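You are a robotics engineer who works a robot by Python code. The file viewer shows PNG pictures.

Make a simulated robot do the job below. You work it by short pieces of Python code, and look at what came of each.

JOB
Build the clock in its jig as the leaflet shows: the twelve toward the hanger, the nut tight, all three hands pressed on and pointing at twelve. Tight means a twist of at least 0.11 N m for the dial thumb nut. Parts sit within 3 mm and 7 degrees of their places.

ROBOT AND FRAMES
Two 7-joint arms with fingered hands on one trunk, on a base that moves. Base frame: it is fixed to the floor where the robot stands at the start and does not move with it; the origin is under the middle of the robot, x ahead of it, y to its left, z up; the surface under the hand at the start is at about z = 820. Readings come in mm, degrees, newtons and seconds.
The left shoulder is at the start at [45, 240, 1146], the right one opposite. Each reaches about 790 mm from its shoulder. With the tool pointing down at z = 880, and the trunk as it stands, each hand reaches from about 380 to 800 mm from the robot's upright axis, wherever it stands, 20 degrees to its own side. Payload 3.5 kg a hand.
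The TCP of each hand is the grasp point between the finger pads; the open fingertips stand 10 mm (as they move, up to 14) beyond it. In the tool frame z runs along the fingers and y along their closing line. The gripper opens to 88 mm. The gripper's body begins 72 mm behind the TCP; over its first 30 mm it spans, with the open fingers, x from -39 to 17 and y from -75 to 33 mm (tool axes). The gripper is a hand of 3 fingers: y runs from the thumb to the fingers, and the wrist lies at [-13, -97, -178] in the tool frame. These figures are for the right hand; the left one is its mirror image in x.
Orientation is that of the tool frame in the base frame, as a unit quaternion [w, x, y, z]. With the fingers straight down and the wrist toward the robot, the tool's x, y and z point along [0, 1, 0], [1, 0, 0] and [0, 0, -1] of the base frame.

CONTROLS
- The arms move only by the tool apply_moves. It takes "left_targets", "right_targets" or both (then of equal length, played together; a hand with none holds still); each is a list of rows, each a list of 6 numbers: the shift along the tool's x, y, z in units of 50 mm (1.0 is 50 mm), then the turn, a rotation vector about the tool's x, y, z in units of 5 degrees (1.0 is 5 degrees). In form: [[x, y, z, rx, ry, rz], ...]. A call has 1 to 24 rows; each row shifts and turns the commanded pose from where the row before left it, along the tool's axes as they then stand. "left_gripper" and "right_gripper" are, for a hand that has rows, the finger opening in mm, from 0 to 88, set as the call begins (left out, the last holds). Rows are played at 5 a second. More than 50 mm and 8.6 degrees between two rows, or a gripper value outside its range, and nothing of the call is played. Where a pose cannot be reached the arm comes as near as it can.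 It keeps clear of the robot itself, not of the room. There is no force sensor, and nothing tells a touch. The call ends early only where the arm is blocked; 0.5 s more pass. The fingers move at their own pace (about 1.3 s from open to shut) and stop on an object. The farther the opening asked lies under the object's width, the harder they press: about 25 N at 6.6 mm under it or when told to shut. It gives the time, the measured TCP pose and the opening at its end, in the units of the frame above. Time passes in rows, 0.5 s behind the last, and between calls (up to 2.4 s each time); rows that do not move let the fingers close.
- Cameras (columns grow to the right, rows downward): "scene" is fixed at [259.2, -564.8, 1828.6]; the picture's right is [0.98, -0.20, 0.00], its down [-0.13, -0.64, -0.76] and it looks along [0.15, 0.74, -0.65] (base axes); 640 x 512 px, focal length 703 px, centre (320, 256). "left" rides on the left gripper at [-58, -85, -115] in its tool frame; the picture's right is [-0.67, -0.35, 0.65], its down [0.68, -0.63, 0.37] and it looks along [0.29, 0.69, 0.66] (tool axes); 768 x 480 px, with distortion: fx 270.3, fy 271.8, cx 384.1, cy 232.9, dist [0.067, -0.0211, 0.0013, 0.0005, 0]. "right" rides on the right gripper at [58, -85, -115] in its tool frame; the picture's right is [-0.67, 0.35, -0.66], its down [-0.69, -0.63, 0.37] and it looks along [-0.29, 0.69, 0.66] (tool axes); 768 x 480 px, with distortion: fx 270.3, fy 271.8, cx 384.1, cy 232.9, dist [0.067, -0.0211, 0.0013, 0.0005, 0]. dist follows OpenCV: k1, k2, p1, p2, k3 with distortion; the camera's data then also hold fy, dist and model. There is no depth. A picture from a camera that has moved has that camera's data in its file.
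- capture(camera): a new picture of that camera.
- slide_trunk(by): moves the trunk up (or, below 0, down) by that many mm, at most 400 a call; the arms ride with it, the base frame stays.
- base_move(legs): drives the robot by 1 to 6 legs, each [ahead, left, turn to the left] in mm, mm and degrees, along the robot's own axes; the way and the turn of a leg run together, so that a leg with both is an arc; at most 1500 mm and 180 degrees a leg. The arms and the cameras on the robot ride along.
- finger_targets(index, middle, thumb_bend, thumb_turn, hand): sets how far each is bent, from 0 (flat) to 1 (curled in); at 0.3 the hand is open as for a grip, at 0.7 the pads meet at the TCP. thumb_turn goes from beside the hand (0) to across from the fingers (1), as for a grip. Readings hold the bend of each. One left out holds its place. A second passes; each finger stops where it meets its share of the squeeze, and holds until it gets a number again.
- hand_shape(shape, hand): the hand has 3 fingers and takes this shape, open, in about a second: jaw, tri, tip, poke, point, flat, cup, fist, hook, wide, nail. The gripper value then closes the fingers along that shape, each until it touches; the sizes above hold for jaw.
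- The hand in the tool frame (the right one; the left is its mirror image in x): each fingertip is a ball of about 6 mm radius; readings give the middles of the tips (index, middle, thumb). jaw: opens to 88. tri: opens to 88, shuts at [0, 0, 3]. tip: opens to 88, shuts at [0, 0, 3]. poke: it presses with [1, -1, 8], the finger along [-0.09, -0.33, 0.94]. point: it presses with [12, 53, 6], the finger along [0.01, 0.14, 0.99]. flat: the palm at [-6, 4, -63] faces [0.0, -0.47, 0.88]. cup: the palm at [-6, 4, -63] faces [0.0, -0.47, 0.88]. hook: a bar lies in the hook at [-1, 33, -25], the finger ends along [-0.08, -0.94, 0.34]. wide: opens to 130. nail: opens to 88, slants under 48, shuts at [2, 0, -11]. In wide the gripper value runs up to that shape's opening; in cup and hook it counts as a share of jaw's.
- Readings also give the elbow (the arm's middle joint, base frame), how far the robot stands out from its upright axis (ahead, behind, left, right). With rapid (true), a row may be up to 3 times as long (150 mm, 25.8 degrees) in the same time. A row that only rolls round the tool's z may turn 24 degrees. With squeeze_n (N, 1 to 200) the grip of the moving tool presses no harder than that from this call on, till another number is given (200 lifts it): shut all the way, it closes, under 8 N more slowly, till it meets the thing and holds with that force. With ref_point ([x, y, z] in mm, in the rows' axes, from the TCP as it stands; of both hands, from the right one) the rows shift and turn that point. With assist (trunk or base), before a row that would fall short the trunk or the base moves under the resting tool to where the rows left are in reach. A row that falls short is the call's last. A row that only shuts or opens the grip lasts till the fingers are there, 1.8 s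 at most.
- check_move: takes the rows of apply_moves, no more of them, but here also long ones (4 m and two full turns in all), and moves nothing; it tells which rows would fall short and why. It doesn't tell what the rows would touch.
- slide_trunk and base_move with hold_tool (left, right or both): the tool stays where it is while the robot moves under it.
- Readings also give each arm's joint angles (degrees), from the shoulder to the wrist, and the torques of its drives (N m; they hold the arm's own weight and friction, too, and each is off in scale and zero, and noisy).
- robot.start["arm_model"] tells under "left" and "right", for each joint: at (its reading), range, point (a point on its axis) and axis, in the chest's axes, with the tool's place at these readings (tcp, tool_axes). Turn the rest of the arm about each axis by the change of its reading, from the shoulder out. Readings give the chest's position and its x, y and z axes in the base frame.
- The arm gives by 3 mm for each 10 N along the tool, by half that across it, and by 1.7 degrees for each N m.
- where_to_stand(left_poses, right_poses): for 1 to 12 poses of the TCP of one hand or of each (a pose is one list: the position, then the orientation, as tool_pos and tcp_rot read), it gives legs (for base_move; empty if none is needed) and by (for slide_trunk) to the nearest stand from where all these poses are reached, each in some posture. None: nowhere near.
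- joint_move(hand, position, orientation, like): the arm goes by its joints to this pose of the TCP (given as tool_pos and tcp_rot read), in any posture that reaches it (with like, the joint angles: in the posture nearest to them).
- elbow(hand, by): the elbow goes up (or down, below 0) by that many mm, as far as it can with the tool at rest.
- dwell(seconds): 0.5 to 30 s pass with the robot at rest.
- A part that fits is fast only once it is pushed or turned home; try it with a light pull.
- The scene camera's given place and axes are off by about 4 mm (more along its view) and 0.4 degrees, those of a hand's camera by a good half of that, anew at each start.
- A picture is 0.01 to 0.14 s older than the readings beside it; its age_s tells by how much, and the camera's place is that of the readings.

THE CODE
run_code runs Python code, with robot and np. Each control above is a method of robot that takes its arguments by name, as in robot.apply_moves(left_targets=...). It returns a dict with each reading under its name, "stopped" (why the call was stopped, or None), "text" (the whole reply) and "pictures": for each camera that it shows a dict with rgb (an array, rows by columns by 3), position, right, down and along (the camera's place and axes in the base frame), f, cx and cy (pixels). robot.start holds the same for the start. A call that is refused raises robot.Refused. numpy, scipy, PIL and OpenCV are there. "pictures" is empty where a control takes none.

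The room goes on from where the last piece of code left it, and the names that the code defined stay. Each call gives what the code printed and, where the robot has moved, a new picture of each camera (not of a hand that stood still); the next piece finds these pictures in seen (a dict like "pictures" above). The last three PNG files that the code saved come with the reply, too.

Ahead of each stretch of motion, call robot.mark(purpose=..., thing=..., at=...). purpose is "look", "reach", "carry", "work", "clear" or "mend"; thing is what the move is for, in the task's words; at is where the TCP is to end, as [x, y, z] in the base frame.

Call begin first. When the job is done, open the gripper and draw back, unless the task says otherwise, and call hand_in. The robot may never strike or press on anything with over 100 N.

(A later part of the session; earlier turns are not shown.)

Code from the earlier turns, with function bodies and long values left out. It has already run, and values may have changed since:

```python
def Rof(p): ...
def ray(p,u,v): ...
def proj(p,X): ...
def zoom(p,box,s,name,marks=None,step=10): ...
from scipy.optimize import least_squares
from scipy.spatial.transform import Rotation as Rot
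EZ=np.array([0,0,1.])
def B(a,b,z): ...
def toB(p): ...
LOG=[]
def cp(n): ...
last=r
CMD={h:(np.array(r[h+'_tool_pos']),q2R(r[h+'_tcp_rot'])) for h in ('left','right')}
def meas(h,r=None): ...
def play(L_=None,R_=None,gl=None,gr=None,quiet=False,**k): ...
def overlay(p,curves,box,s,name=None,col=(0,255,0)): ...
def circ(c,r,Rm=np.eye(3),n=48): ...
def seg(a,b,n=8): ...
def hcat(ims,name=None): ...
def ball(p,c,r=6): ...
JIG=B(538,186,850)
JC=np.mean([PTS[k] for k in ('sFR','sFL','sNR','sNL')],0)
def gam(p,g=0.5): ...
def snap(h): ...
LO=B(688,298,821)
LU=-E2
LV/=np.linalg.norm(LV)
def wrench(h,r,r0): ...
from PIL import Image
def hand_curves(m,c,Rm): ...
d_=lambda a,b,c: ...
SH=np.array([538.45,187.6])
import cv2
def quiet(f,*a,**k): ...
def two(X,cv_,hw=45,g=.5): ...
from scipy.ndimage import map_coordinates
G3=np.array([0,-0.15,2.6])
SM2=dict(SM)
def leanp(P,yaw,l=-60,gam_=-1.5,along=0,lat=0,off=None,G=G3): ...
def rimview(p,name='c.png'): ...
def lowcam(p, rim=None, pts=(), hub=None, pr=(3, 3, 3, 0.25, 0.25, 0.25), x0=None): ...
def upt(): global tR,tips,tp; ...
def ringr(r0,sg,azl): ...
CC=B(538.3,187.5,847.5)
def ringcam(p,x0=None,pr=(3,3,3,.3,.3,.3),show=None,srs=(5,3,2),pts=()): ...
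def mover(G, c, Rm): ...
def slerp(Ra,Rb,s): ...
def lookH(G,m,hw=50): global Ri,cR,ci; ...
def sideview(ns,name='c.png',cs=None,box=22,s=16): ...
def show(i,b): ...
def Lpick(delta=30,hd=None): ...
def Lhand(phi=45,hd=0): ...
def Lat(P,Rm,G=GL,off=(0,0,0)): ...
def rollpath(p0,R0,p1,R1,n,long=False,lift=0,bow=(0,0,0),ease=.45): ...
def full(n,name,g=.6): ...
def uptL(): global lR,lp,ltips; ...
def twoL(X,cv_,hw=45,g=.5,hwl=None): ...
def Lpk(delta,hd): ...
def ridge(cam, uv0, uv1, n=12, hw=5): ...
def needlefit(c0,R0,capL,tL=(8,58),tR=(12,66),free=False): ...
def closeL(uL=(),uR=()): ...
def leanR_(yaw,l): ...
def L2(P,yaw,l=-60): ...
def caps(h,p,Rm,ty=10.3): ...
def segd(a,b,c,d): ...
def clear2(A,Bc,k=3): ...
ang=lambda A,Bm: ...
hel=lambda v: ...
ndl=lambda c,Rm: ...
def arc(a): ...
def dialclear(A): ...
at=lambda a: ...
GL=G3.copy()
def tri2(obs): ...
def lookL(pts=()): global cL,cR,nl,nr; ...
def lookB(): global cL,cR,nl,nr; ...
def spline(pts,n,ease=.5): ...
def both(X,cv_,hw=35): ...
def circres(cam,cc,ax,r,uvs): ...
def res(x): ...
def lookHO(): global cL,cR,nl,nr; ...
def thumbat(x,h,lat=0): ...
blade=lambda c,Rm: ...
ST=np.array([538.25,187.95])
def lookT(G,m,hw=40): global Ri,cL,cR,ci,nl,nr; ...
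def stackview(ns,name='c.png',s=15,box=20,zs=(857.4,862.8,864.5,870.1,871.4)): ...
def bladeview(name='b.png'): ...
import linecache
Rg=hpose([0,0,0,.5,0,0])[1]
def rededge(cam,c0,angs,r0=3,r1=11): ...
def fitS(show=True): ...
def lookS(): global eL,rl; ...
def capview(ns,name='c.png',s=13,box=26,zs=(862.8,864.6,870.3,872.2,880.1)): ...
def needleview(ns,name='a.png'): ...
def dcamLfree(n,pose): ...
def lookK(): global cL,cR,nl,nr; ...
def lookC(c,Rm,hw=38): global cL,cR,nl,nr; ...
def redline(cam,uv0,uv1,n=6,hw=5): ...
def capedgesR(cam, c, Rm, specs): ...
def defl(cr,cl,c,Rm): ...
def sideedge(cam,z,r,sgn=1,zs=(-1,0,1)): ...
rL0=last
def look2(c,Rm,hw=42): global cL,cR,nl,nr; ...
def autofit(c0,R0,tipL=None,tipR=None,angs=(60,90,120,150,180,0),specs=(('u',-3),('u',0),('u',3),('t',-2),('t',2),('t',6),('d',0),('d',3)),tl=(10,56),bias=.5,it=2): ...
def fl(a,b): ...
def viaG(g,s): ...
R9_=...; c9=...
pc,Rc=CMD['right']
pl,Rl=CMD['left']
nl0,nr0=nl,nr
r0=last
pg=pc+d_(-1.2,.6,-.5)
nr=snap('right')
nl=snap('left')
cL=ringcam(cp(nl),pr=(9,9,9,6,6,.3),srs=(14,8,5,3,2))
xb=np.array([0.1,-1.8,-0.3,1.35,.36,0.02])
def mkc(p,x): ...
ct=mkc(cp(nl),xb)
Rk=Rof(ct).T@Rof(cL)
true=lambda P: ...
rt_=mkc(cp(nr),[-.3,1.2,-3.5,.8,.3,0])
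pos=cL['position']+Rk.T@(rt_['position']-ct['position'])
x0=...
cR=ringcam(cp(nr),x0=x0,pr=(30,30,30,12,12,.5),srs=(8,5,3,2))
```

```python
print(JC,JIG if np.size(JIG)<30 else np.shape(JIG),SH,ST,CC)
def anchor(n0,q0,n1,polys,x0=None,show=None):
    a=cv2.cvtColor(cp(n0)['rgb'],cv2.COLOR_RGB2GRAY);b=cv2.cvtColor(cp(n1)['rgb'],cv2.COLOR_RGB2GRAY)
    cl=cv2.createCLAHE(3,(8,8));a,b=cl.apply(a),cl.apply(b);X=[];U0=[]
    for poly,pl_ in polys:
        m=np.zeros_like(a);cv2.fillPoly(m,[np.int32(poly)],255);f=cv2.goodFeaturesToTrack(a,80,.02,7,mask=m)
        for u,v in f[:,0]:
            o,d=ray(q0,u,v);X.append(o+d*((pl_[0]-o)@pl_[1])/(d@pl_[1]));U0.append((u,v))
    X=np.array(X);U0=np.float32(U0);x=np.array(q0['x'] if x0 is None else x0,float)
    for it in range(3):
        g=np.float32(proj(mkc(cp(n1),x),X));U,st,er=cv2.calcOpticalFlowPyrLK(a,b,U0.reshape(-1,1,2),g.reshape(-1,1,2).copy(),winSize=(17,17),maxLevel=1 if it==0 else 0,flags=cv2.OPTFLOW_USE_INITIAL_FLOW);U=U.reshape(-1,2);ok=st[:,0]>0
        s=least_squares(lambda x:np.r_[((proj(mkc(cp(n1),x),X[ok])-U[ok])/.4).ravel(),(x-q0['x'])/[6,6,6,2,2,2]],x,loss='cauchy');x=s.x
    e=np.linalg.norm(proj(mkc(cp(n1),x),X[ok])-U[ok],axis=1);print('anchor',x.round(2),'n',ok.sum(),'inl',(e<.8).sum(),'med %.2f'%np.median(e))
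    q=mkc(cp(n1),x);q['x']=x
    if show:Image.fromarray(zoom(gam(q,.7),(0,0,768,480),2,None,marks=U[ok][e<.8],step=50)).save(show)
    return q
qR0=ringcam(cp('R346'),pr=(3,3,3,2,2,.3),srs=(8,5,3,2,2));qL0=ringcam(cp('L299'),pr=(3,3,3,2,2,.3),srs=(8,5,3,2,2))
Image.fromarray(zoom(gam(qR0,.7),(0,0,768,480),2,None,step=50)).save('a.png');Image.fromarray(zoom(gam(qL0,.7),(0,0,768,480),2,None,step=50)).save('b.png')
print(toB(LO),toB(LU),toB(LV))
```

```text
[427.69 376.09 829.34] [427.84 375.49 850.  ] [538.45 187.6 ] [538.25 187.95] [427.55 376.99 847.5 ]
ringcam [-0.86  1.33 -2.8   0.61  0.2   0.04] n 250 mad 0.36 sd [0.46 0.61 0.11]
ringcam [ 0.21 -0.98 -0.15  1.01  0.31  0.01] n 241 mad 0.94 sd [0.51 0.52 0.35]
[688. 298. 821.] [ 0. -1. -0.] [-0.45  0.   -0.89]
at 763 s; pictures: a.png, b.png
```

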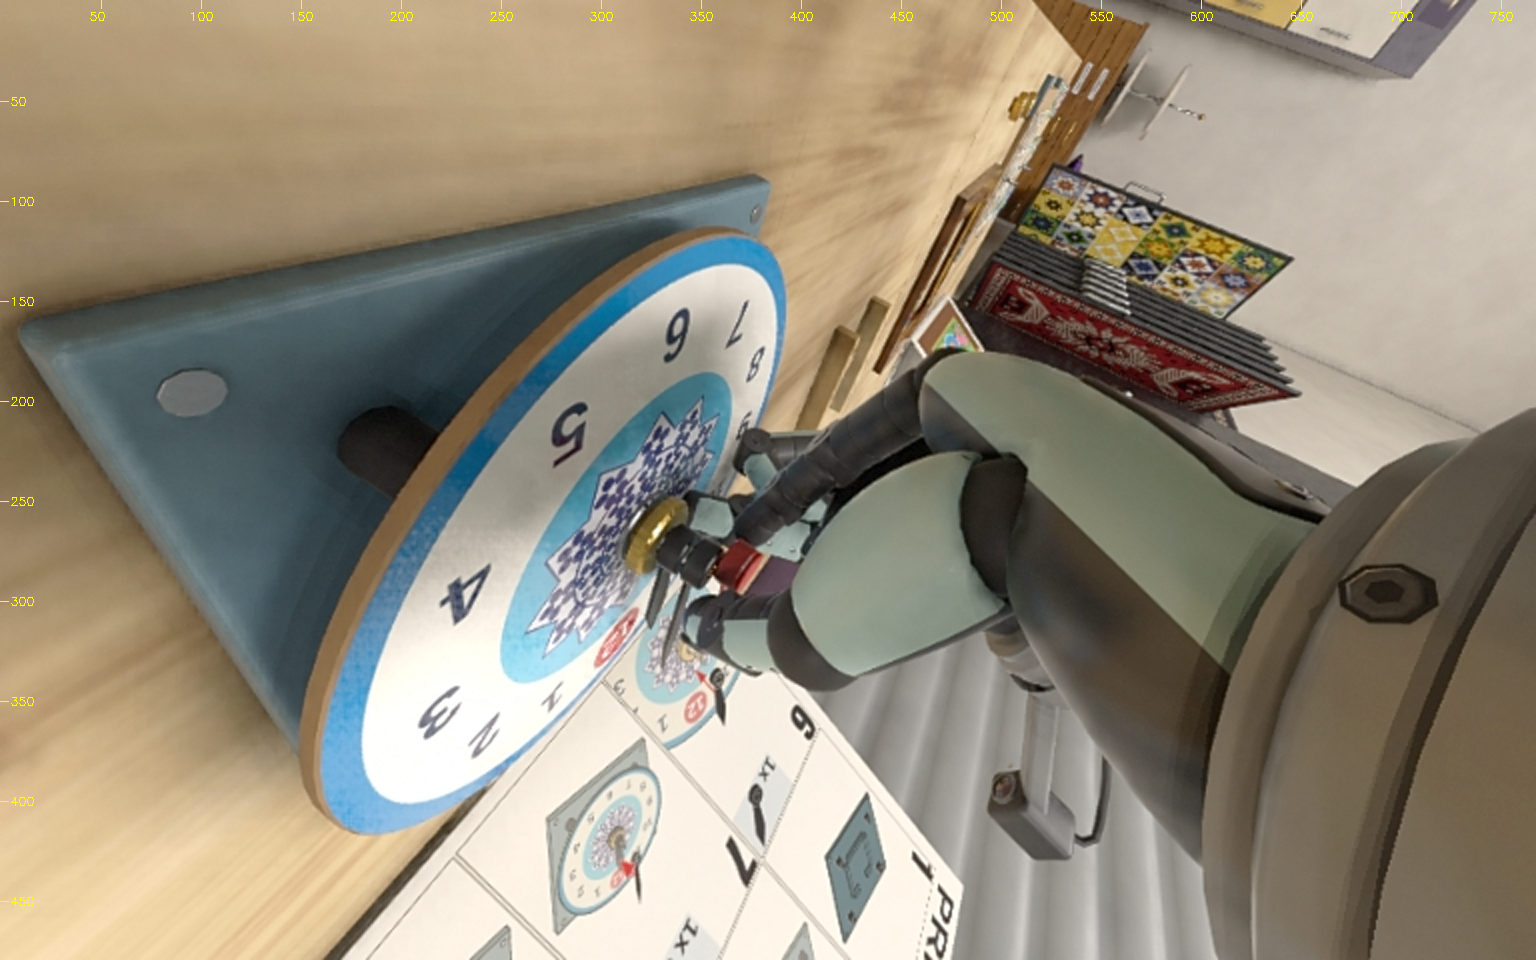

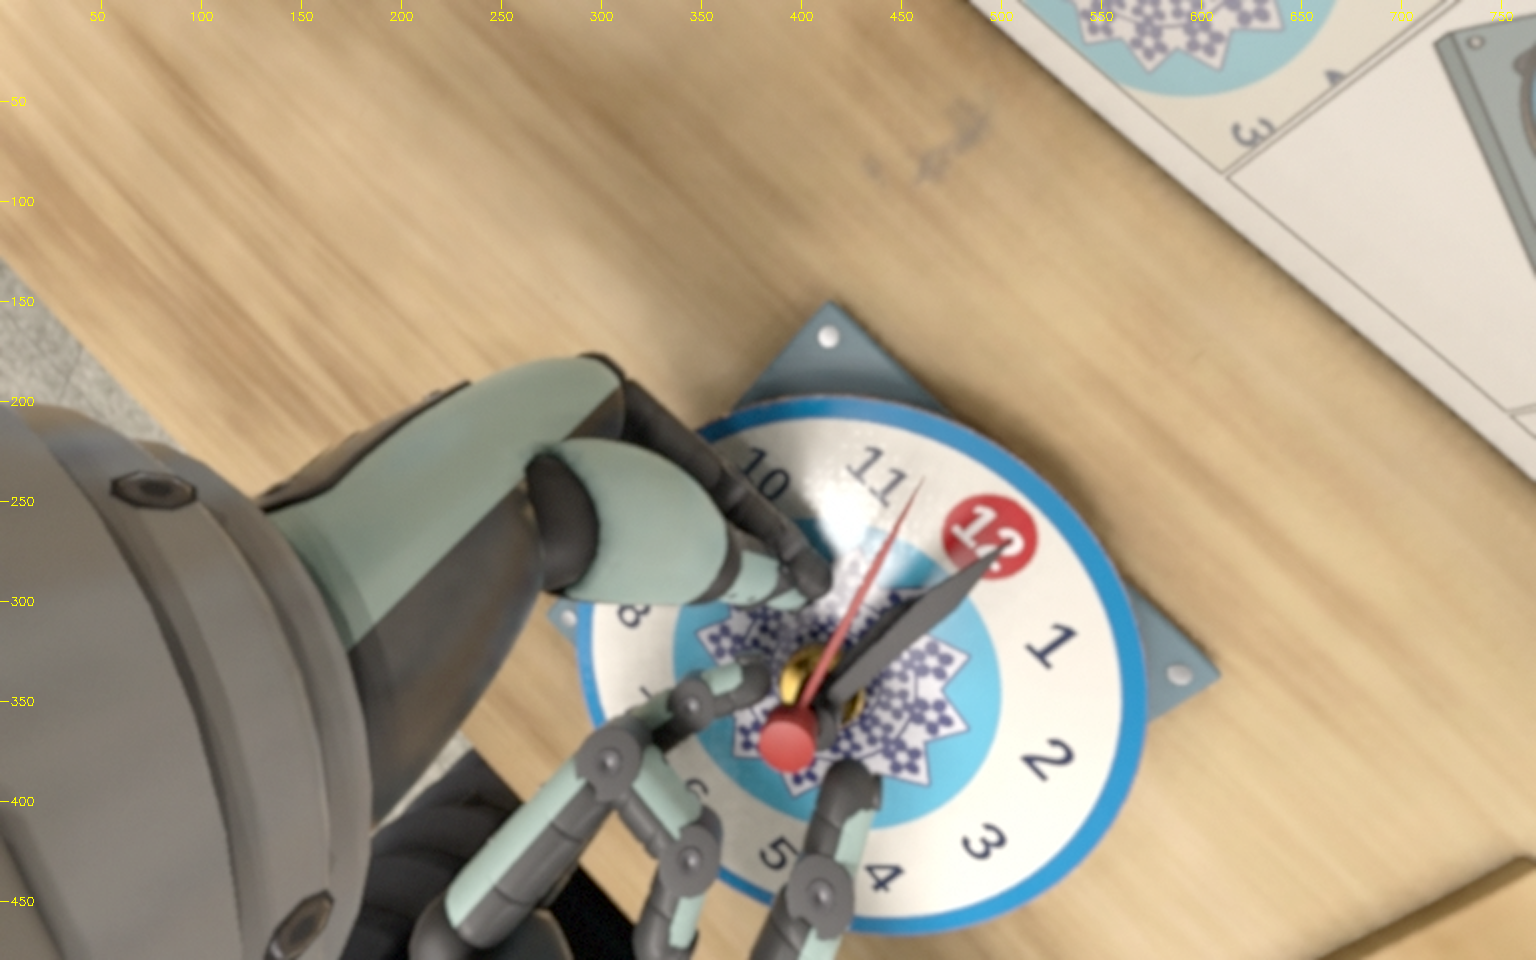

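```python
BEN=(B(0,0,820.4),EZ);LEAF=(LO,np.cross(LU,LV));JGT=(B(0,0,826.5),EZ)
PR=[([(60,10),(450,10),(400,80),(370,75),(60,135)],BEN),([(10,220),(130,380),(150,460),(10,470)],BEN),([(70,175),(125,175),(125,220),(70,220)],JGT),([(368,97),(387,97),(387,112),(368,112)],JGT),([(240,440),(330,385),(400,350),(470,440),(465,472),(200,472)],LEAF)]
PL=[([(30,20),(470,20),(750,270),(750,400),(630,400),(625,310),(430,135),(250,150),(180,200),(120,190)],BEN),([(402,156),(426,156),(426,180),(402,180)],JGT),([(578,325),(602,325),(602,349),(578,349)],JGT),([(520,8),(755,8),(755,205)],LEAF)]
aR=anchor('R346',qR0,nr,PR,show='a.png');aL=anchor('L299',qL0,nl,PL,x0=[0,-4,0,2,.3,0],show='b.png')
def clockpose(a,c):
    Rk=Rof(a).T@Rof(c);f=lambda P:a['position']+Rk@(P-c['position'])
    print('tilt',toB(np.degrees(Rot.from_matrix(Rk).as_rotvec())).round(1),[(n_,toB(f(P)-P).round(1).tolist()) for n_,P in (('centre',B(*SH,847.5)),('mov-',B(SH[0],SH[1]-28,826.5)),('mov+',B(SH[0],SH[1]+28,826.5)),('posts',B(SH[0],SH[1]+50,843.7)),('cap',c9))]);return f,Rk
clockpose(aR,cR);clockpose(aL,cL);
```

```text
anchor [ 0.58  0.86 -3.65  0.6   0.2   0.02] n 228 inl 84 med 2.51
anchor [ 0.46 -1.33  0.13  1.14  0.19  0.01] n 127 inl 87 med 0.42
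tilt [-8.1  1.6  0. ] [('centre', [4.3, -3.0, 9.7]), ('mov-', [3.8, -5.7, 13.8]), ('mov+', [3.6, -6.3, 5.9]), ('posts', [4.1, -4.1, 2.6]), ('cap', [5.0, 0.5, 8.9])]
tilt [-7.7  1.  -0. ] [('centre', [3.9, -3.3, 9.9]), ('mov-', [3.6, -5.9, 13.9]), ('mov+', [3.5, -6.4, 6.3]), ('posts', [3.8, -4.3, 3.2]), ('cap', [4.4, 0.1, 9.1])]
at 763 s; pictures: a.png, b.png
```

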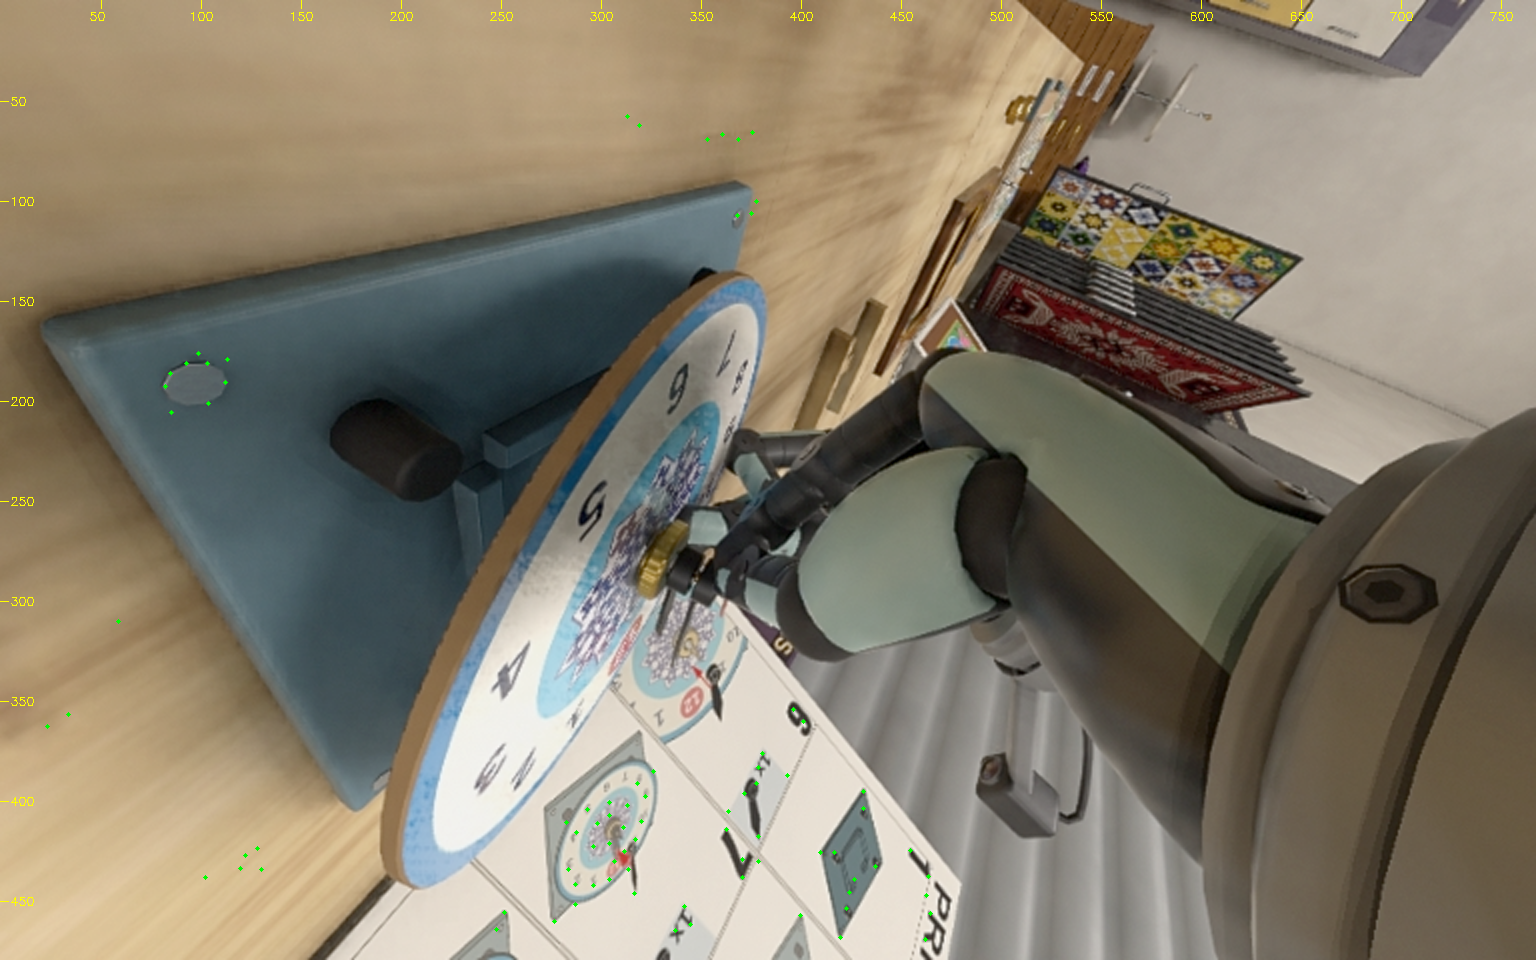

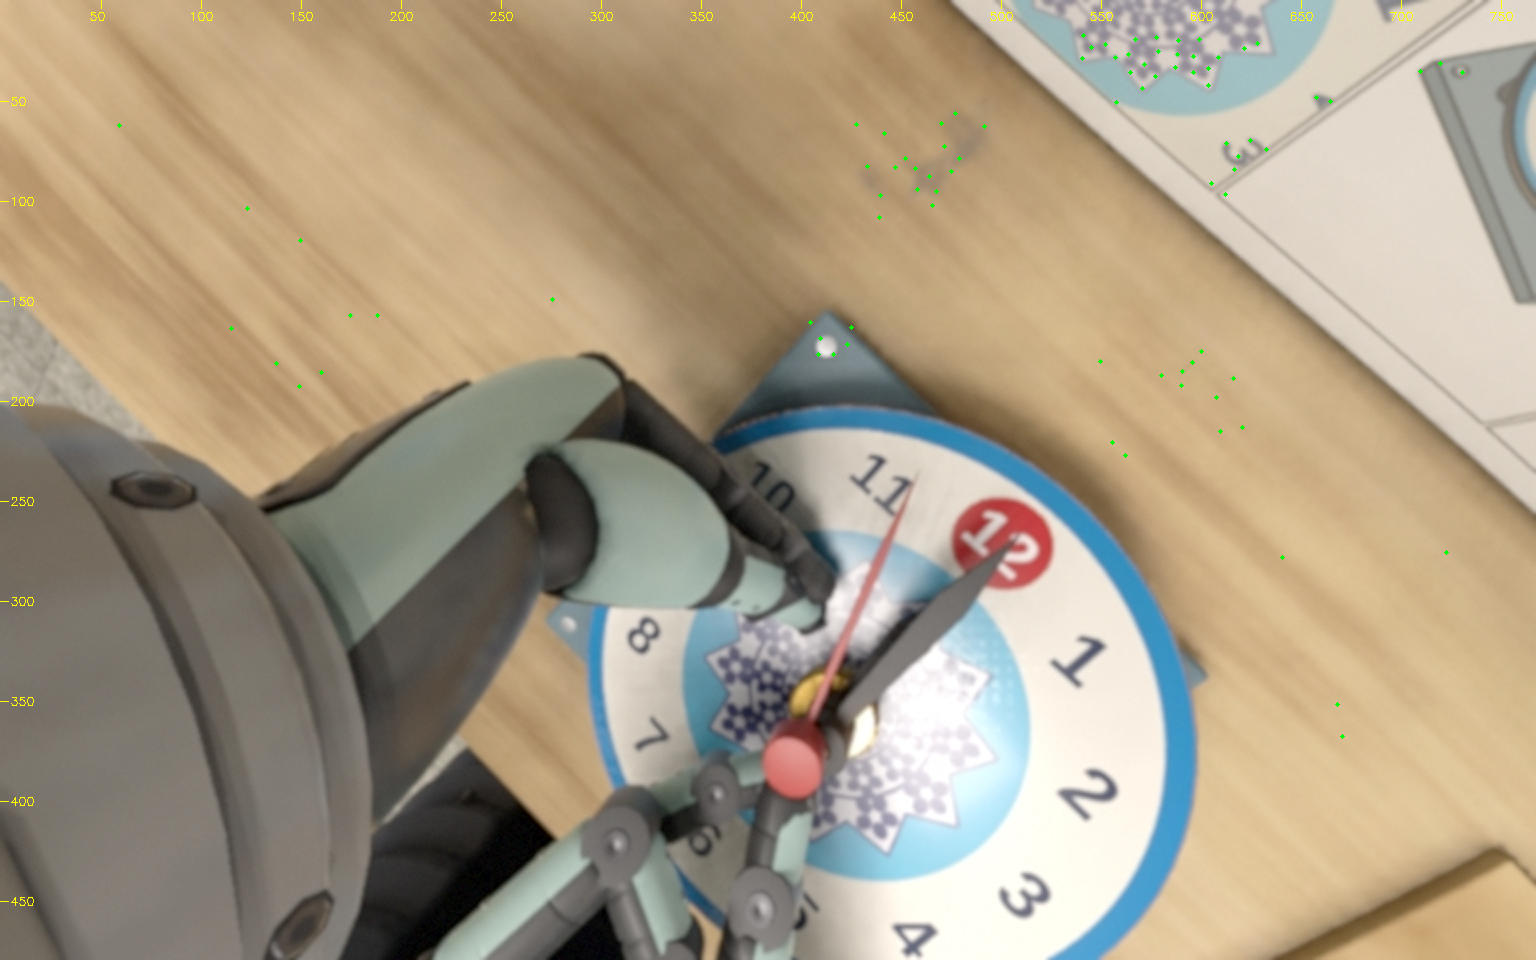

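```python
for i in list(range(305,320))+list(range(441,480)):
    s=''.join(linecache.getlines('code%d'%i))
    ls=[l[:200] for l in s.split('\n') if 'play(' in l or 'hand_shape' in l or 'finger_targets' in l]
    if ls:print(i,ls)
for i,r in enumerate(LOG):
    if 225<=i<=345 and 'right_fingertips' in r:
        p,Rm=meas('right',r);tt=np.array(r['right_fingertips'])@Rm.T+p;pl_,Rl_=meas('left',r);tl=np.array(r['left_fingertips'])@Rl_.T+pl_
        print(i,r['t'],r['right_shape'],toB(tt[0]).round(),toB(tt[2]).round(),wrench('right',r,LOG[i-1]).round(),'L',toB(tl[0]).round(),toB(tl[2]).round(),wrench('left',r,LOG[i-1]).round())
```

```text
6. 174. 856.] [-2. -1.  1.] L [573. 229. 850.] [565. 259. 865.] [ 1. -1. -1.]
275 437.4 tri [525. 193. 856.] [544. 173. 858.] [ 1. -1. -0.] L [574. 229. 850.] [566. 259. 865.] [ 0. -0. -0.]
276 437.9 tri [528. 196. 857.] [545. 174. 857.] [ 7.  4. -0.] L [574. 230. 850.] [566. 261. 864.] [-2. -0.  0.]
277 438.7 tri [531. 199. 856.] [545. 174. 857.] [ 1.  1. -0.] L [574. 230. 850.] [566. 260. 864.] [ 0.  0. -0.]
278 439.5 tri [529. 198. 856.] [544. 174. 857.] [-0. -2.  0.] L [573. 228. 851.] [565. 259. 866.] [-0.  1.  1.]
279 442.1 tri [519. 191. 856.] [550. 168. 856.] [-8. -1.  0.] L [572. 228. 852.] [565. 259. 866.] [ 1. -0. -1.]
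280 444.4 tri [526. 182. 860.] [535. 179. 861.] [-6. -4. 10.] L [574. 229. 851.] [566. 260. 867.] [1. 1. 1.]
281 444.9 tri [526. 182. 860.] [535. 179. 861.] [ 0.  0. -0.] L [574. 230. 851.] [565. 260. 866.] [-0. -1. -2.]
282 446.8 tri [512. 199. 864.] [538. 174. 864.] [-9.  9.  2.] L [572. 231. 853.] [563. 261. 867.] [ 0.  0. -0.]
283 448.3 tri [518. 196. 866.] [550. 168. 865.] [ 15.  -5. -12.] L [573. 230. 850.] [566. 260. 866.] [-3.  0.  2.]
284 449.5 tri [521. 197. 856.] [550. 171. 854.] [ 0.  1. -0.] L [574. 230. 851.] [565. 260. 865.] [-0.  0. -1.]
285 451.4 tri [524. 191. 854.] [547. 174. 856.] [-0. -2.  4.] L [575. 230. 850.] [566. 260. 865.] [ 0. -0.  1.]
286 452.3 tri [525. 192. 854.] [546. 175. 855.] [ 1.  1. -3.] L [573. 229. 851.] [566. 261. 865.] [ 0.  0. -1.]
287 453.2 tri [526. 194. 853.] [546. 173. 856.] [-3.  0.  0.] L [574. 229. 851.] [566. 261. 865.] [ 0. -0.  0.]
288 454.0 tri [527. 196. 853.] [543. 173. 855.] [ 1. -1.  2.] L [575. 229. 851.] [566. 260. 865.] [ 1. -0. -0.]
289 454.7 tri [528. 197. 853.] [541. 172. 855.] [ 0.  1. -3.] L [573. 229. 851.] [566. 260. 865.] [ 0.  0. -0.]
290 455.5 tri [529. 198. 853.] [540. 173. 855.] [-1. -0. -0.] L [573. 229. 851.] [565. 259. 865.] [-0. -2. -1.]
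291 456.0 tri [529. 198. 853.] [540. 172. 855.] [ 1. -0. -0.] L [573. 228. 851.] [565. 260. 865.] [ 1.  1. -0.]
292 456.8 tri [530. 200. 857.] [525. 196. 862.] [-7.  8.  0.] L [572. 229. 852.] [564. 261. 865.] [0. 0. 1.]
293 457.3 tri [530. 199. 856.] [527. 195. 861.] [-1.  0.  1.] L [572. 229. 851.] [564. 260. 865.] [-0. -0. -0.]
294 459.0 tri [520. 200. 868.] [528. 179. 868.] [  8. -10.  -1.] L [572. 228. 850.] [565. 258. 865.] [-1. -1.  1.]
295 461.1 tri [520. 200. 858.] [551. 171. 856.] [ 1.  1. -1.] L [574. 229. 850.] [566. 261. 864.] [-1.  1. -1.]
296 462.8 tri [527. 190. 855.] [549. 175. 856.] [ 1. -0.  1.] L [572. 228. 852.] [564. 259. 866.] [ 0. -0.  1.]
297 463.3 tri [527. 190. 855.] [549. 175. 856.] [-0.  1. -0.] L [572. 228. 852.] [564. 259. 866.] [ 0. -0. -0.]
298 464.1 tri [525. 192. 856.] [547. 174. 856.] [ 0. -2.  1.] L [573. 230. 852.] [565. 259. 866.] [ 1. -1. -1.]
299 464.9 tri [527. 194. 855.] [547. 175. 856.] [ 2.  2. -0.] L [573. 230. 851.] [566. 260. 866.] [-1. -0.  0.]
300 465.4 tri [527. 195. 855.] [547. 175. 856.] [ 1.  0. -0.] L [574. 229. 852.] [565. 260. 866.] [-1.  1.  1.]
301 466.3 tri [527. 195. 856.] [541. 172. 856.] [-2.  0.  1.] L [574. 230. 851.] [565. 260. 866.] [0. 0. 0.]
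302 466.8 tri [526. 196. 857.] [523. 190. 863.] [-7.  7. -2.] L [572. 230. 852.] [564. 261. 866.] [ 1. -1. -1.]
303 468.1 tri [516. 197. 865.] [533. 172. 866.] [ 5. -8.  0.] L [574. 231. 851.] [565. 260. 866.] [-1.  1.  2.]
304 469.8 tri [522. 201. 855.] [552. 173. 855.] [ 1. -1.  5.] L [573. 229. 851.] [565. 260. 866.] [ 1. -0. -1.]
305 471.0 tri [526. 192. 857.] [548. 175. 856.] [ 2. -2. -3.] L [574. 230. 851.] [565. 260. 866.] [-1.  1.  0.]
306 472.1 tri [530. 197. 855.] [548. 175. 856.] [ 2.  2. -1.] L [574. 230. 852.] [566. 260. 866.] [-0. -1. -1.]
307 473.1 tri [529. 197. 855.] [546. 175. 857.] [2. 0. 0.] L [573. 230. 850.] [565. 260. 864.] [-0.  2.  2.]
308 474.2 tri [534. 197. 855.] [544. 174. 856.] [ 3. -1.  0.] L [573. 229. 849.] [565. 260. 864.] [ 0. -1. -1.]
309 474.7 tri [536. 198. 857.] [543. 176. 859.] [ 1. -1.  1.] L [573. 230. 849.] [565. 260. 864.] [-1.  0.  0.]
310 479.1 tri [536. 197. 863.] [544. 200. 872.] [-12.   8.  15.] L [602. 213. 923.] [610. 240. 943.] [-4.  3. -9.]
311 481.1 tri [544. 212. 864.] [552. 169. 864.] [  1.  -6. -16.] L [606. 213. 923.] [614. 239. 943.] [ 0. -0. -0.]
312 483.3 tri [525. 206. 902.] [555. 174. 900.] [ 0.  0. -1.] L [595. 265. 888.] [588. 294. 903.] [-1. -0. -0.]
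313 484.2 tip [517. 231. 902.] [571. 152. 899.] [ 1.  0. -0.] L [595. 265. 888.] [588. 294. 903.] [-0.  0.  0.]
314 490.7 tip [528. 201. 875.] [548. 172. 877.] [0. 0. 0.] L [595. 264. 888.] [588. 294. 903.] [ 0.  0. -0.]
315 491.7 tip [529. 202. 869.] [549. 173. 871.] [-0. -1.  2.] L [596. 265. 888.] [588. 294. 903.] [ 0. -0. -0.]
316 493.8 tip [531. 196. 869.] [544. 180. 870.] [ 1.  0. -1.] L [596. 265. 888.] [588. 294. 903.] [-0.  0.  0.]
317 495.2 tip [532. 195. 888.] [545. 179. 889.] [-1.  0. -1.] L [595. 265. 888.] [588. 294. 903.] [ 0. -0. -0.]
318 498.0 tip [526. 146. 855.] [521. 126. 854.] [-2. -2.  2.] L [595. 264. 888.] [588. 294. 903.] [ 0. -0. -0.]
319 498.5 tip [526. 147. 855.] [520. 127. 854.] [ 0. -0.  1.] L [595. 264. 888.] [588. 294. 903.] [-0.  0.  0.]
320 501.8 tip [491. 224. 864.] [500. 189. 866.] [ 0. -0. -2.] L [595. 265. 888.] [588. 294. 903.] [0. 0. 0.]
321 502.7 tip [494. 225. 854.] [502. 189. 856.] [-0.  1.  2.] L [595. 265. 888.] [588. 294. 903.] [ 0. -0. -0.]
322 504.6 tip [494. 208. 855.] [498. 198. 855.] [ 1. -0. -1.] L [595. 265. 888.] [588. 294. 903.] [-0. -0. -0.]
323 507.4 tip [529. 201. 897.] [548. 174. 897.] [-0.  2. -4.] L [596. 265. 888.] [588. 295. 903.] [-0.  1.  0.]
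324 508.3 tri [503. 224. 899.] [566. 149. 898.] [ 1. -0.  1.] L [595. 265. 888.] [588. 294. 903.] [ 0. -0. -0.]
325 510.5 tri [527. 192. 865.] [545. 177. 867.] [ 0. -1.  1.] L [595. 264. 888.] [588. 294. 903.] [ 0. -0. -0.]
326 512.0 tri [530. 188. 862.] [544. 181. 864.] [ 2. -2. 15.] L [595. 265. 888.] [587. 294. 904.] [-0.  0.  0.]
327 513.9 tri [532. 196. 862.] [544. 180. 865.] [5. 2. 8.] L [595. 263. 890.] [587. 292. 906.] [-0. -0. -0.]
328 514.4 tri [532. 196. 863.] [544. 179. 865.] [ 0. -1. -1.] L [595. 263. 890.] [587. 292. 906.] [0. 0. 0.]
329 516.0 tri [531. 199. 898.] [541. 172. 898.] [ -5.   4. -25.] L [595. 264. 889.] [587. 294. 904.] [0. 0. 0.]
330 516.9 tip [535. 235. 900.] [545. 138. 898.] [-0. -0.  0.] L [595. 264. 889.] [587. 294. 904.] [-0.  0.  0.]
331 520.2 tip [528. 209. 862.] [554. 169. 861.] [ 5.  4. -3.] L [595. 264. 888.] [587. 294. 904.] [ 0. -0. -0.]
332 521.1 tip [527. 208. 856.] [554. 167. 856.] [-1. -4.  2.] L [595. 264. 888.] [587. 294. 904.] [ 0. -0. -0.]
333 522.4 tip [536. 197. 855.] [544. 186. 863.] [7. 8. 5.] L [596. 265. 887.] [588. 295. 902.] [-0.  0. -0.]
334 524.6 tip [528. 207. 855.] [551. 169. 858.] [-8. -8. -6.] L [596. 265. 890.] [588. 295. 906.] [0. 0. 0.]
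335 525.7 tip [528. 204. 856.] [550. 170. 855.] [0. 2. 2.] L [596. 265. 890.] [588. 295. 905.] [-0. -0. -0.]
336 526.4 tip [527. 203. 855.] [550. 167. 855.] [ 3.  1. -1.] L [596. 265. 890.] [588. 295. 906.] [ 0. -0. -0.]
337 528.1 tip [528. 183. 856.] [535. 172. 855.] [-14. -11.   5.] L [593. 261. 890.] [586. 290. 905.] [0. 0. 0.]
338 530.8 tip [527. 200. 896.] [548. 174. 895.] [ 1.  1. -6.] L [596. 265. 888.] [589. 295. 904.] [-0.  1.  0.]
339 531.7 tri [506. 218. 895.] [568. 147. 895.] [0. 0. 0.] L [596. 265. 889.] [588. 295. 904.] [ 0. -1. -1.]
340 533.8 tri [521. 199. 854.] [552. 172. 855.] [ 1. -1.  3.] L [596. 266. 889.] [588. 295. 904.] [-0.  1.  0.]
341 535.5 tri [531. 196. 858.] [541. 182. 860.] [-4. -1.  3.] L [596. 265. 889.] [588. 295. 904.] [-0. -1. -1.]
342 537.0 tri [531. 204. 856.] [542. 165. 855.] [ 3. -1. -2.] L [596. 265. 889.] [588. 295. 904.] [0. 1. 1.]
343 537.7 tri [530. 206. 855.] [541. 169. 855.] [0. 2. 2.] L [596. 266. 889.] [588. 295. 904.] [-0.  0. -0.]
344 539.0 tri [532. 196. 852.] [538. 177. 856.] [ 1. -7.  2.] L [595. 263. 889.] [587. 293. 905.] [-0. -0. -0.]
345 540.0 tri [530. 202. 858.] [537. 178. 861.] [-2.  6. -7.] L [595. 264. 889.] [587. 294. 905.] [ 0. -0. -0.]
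at 763 s; pictures: none, as the robot has not moved
```

```python
pc,Rc=CMD['right'];pl,Rl=CMD['left'];print(toB(pc+Rc@G3),toB(pl+Rl@GL))
robot.mark(purpose='mend',thing='clock (lifted by the pull), set it back down in its jig',at=[float(v) for v in pc+d_(-5,1,-7.5)])
ss=(.1,.3,.55,.78,.93,1)
play(R_=[(pc+d_(-5,1.2,-7.5)*s,Rc) for s in ss],L_=[(pl+d_(-.5,2.6,20)*s,Rl) for s in ss])
def look3(xL=None):
    global nr,nl,aR,aL,cR,cL,fK,Rk
    nr=snap('right');nl=snap('left');aL=anchor('L299',qL0,nl,PL)
    best=None
    for s in (0,.33,.66,1):
        q=quiet(ringcam,cp(nl),x0=aL['x']+s*np.array([-6.4,-15.5,-2.7,7.6,2,0]),pr=(20,20,20,10,10,.3),srs=(12,8,5,3,2))
        sc=ringscore(q)
        if best is None or sc>best[0]:best=(sc,q)
    cL=best[1];fK,Rk=clockpose(aL,cL)
    rt_=mkc(cp(nr),[-.5,1.2,-2.8,.6,.2,0]);pos=cL['position']+Rk.T@(rt_['position']-aL['position'])
    cR=ringcam(cp(nr),x0=np.r_[toB(pos-cp(nr)['position']),np.degrees((Rot.from_matrix(Rk.T)*Rot.from_rotvec(np.radians([.6,.2,0]))).as_rotvec())],pr=(30,30,30,12,12,.5),srs=(8,5,3,2));clockpose(rt_,cR);upt();uptL()
    print('F right',wrench('right',last,r0).round(1),'F left',wrench('left',last,rL0).round(1))
    Image.fromarray(overlay(gam(cL,.6),hand_curves(SM2,c9,R9_)[:3]+[circ(CC,79.3),circ(CC,46.75),seg(B(*ST,865.4),B(*ST,865.4)+Rg[:,0]*66),seg(CC+d_(47,0,0),CC+d_(79,0,0))],(270,160,630,480),3)).save('c.png')
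def ringscore(q):
    im=q['rgb'].astype(float);V=(im[...,2]-im[...,0])/(im.mean(2)+20);a=np.radians(np.arange(0,360,3));u=np.array([d_(np.cos(t),np.sin(t),0) for t in a]);f=lambda r:map_coordinates(V,proj(q,CC+r*u).T[::-1],order=1)
    return np.mean(f(78)-f(80.6)+f(75)-f(72.3)+f(45.5)-f(48))
look3()
```

```text
[536.1 190.7 891.8] [558.2  211.36 836.27]
t 765.7 chest [23.7, 126.6, 1148.3]
left [433.3 409.2 857.1] B [555.79 215.15 857.1 ] err [-1.48 -1.42 -0.9 ] rot err [-0.   -0.16 -0.3 ] w 0.0 
   q [114.8, 43.6, -130.7, 96.7, -67.6, 41.0, -51.8] el [213.6, 543.6, 1256.1] tips [[-2.9, -5.2, 0.5], [7.6, -3.2, -42.4], [5.2, -0.8, 2.7]]
right [416.2 377.1 884.5] B [527.83 191.89 884.5 ] err [-0.88 -0.48 -1.06] rot err [ 0.    0.08 -0.33] w 0.3 
   q [81.3, 30.3, -91.1, 112.4, 22.6, -65.2, 28.5] el [455.8, -8.0, 1082.6] tips [[2.2, -0.5, 1.3], [-7.3, -3.0, -43.2], [-3.4, -3.6, 1.2]]
anchor [ 1.54 -1.69 -0.38  1.2   0.13  0.01] n 127 inl 95 med 0.38
tilt [-4.5  3.8  0. ] [('centre', [1.6, 3.3, 7.8]), ('mov-', [0.3, 1.7, 10.1]), ('mov+', [0.1, 1.5, 5.7]), ('posts', [1.2, 2.8, 3.8]), ('cap', [3.3, 5.3, 7.5])]
ringcam [ -3.79  -4.49 -26.43   6.38  -1.8   -0.  ] n 205 mad 0.34 sd [0.82 1.14 0.12]
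tilt [-4.6  4.   0. ] [('centre', [0.5, 2.7, 7.1]), ('mov-', [-0.8, 1.1, 9.5]), ('mov+', [-1.0, 0.9, 5.0]), ('posts', [0.1, 2.2, 3.1]), ('cap', [2.3, 4.7, 6.8])]
R349 L302 idx [525.4  186.47 871.77] thumb [527.97 183.93 877.05] G3 [527.47 187.1  873.17] cmd-true [ 3.63  4.8  11.13] [[2.2, -0.5, 1.3], [-7.3, -3.0, -43.2], [-3.4, -3.6, 1.2]] 0.3
L idx [557.49 206.98 855.39] thumb [549.77 209.07 850.3 ] GL [554.98 209.57 850.36] cmd-true [2.72 4.38 5.91] [[-2.9, -5.2, 0.5], [7.6, -3.2, -42.4], [5.2, -0.8, 2.7]] 0.0
F right [-2.7 -2.1 -0.1] F left [-0.  -0.1  4. ]
at 766 s; pictures: scene, right, left, c.png
```

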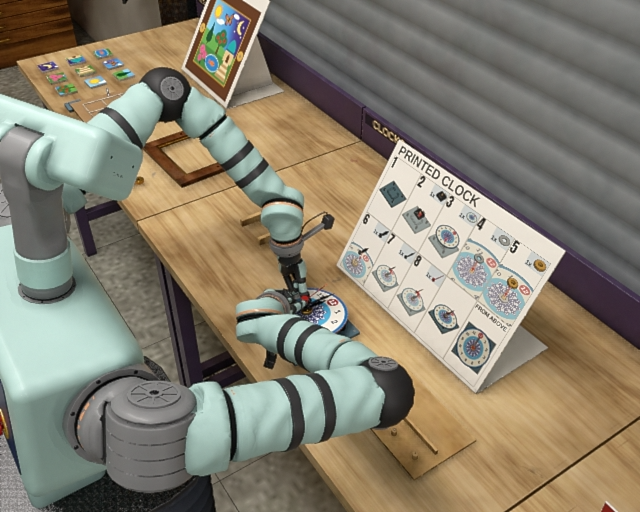

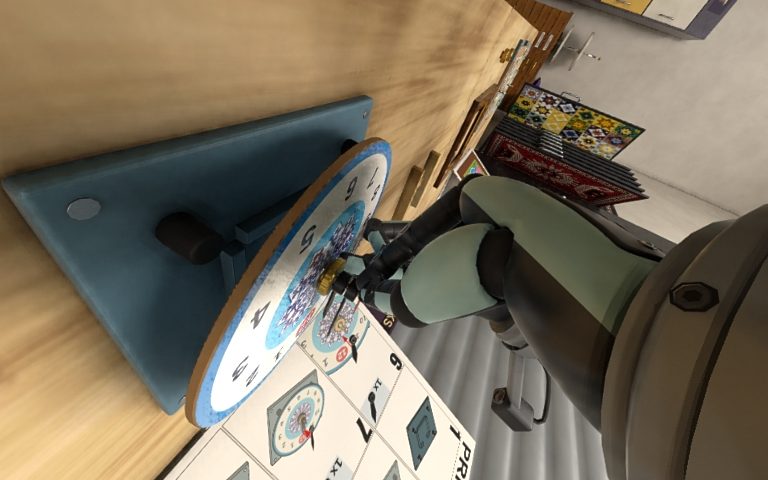

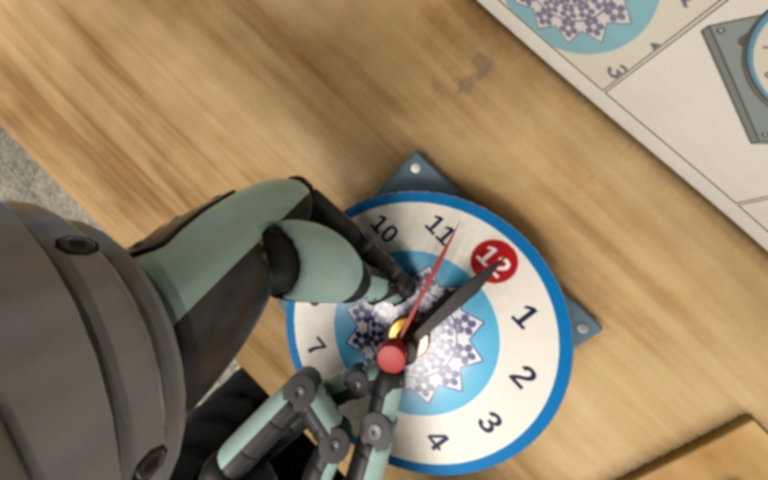

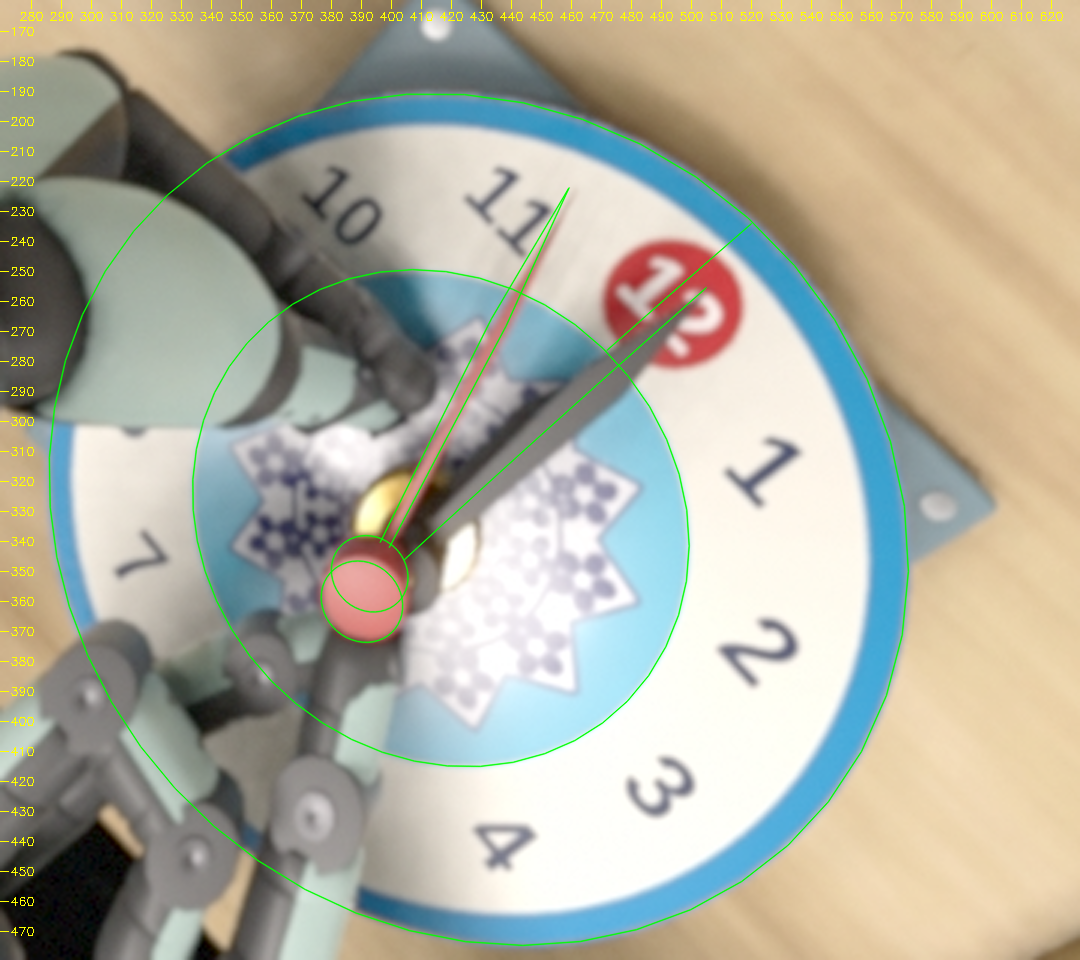

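```python
ims=[]
for k in range(108,124):
    n='R%d'%k;im=zoom(gam(cp(n),.6),(290,220,470,420),2,None,step=1000);cv2.putText(im,n,(5,20),0,.7,(255,0,0),2);ims.append(im)
Image.fromarray(np.vstack([hcat(ims[i:i+4]) for i in range(0,16,4)])).save('a.png')
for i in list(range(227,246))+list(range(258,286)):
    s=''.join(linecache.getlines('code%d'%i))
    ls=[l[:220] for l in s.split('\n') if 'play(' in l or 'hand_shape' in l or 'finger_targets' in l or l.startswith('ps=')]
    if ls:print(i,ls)
for i,r in enumerate(LOG):
    if 148<=i<=161:
        p,Rm=meas('right',r);tt=np.array(r['right_fingertips'])@Rm.T+p
        print(i,r['t'],r['right_shape'],r['right_gripper_width'],toB(tt[0]).round(1),toB(tt[2]).round(1),wrench('right',r,LOG[i-1]).round(1))
```

```text
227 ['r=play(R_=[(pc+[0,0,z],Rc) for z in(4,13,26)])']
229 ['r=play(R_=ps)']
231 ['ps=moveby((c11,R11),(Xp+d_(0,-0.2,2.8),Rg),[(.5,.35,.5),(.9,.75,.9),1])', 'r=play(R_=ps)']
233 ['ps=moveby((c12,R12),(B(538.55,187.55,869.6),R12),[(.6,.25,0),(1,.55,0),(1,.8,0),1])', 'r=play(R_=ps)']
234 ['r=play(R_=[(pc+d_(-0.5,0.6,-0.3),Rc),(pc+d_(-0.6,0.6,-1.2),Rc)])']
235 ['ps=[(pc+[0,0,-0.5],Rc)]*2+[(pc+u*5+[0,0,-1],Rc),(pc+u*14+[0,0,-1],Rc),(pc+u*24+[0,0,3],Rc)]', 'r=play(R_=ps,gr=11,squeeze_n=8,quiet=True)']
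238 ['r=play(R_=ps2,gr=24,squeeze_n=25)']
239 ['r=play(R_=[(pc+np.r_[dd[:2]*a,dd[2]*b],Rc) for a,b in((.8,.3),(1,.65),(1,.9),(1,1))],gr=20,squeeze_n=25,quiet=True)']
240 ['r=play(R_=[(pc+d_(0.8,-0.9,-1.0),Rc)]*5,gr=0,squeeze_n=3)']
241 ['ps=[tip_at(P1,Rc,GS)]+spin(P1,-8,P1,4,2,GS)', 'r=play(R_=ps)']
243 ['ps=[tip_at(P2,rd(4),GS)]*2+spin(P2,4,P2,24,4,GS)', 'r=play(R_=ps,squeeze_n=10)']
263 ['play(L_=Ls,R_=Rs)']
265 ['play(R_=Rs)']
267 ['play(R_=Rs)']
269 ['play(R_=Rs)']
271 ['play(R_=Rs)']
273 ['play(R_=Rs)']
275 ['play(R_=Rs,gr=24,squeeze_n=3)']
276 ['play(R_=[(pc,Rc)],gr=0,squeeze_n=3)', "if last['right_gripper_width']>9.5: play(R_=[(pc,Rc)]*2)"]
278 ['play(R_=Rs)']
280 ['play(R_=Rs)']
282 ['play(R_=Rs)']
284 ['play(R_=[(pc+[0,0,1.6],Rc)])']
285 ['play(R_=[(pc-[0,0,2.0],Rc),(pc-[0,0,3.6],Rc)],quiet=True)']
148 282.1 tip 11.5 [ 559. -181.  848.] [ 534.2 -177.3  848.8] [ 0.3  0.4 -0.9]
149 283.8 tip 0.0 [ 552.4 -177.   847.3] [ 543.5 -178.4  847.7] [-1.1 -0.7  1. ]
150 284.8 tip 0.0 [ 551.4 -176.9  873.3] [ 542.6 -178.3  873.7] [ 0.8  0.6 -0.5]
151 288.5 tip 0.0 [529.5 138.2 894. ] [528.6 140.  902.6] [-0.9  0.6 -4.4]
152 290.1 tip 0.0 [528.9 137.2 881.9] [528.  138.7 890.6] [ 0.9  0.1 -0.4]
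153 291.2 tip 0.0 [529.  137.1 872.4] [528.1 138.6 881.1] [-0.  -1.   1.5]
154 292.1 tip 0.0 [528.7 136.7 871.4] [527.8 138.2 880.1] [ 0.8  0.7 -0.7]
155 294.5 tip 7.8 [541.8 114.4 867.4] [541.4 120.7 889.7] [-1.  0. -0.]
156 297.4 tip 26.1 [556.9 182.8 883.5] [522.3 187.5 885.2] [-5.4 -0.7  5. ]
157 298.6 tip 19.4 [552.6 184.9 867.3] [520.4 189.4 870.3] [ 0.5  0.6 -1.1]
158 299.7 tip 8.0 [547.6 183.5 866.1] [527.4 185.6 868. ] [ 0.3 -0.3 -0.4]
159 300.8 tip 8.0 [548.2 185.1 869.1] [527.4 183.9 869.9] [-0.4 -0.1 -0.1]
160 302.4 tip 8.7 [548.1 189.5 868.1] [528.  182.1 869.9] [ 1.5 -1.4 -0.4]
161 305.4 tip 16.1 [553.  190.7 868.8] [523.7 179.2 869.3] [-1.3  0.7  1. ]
at 766 s; pictures: a.png
```

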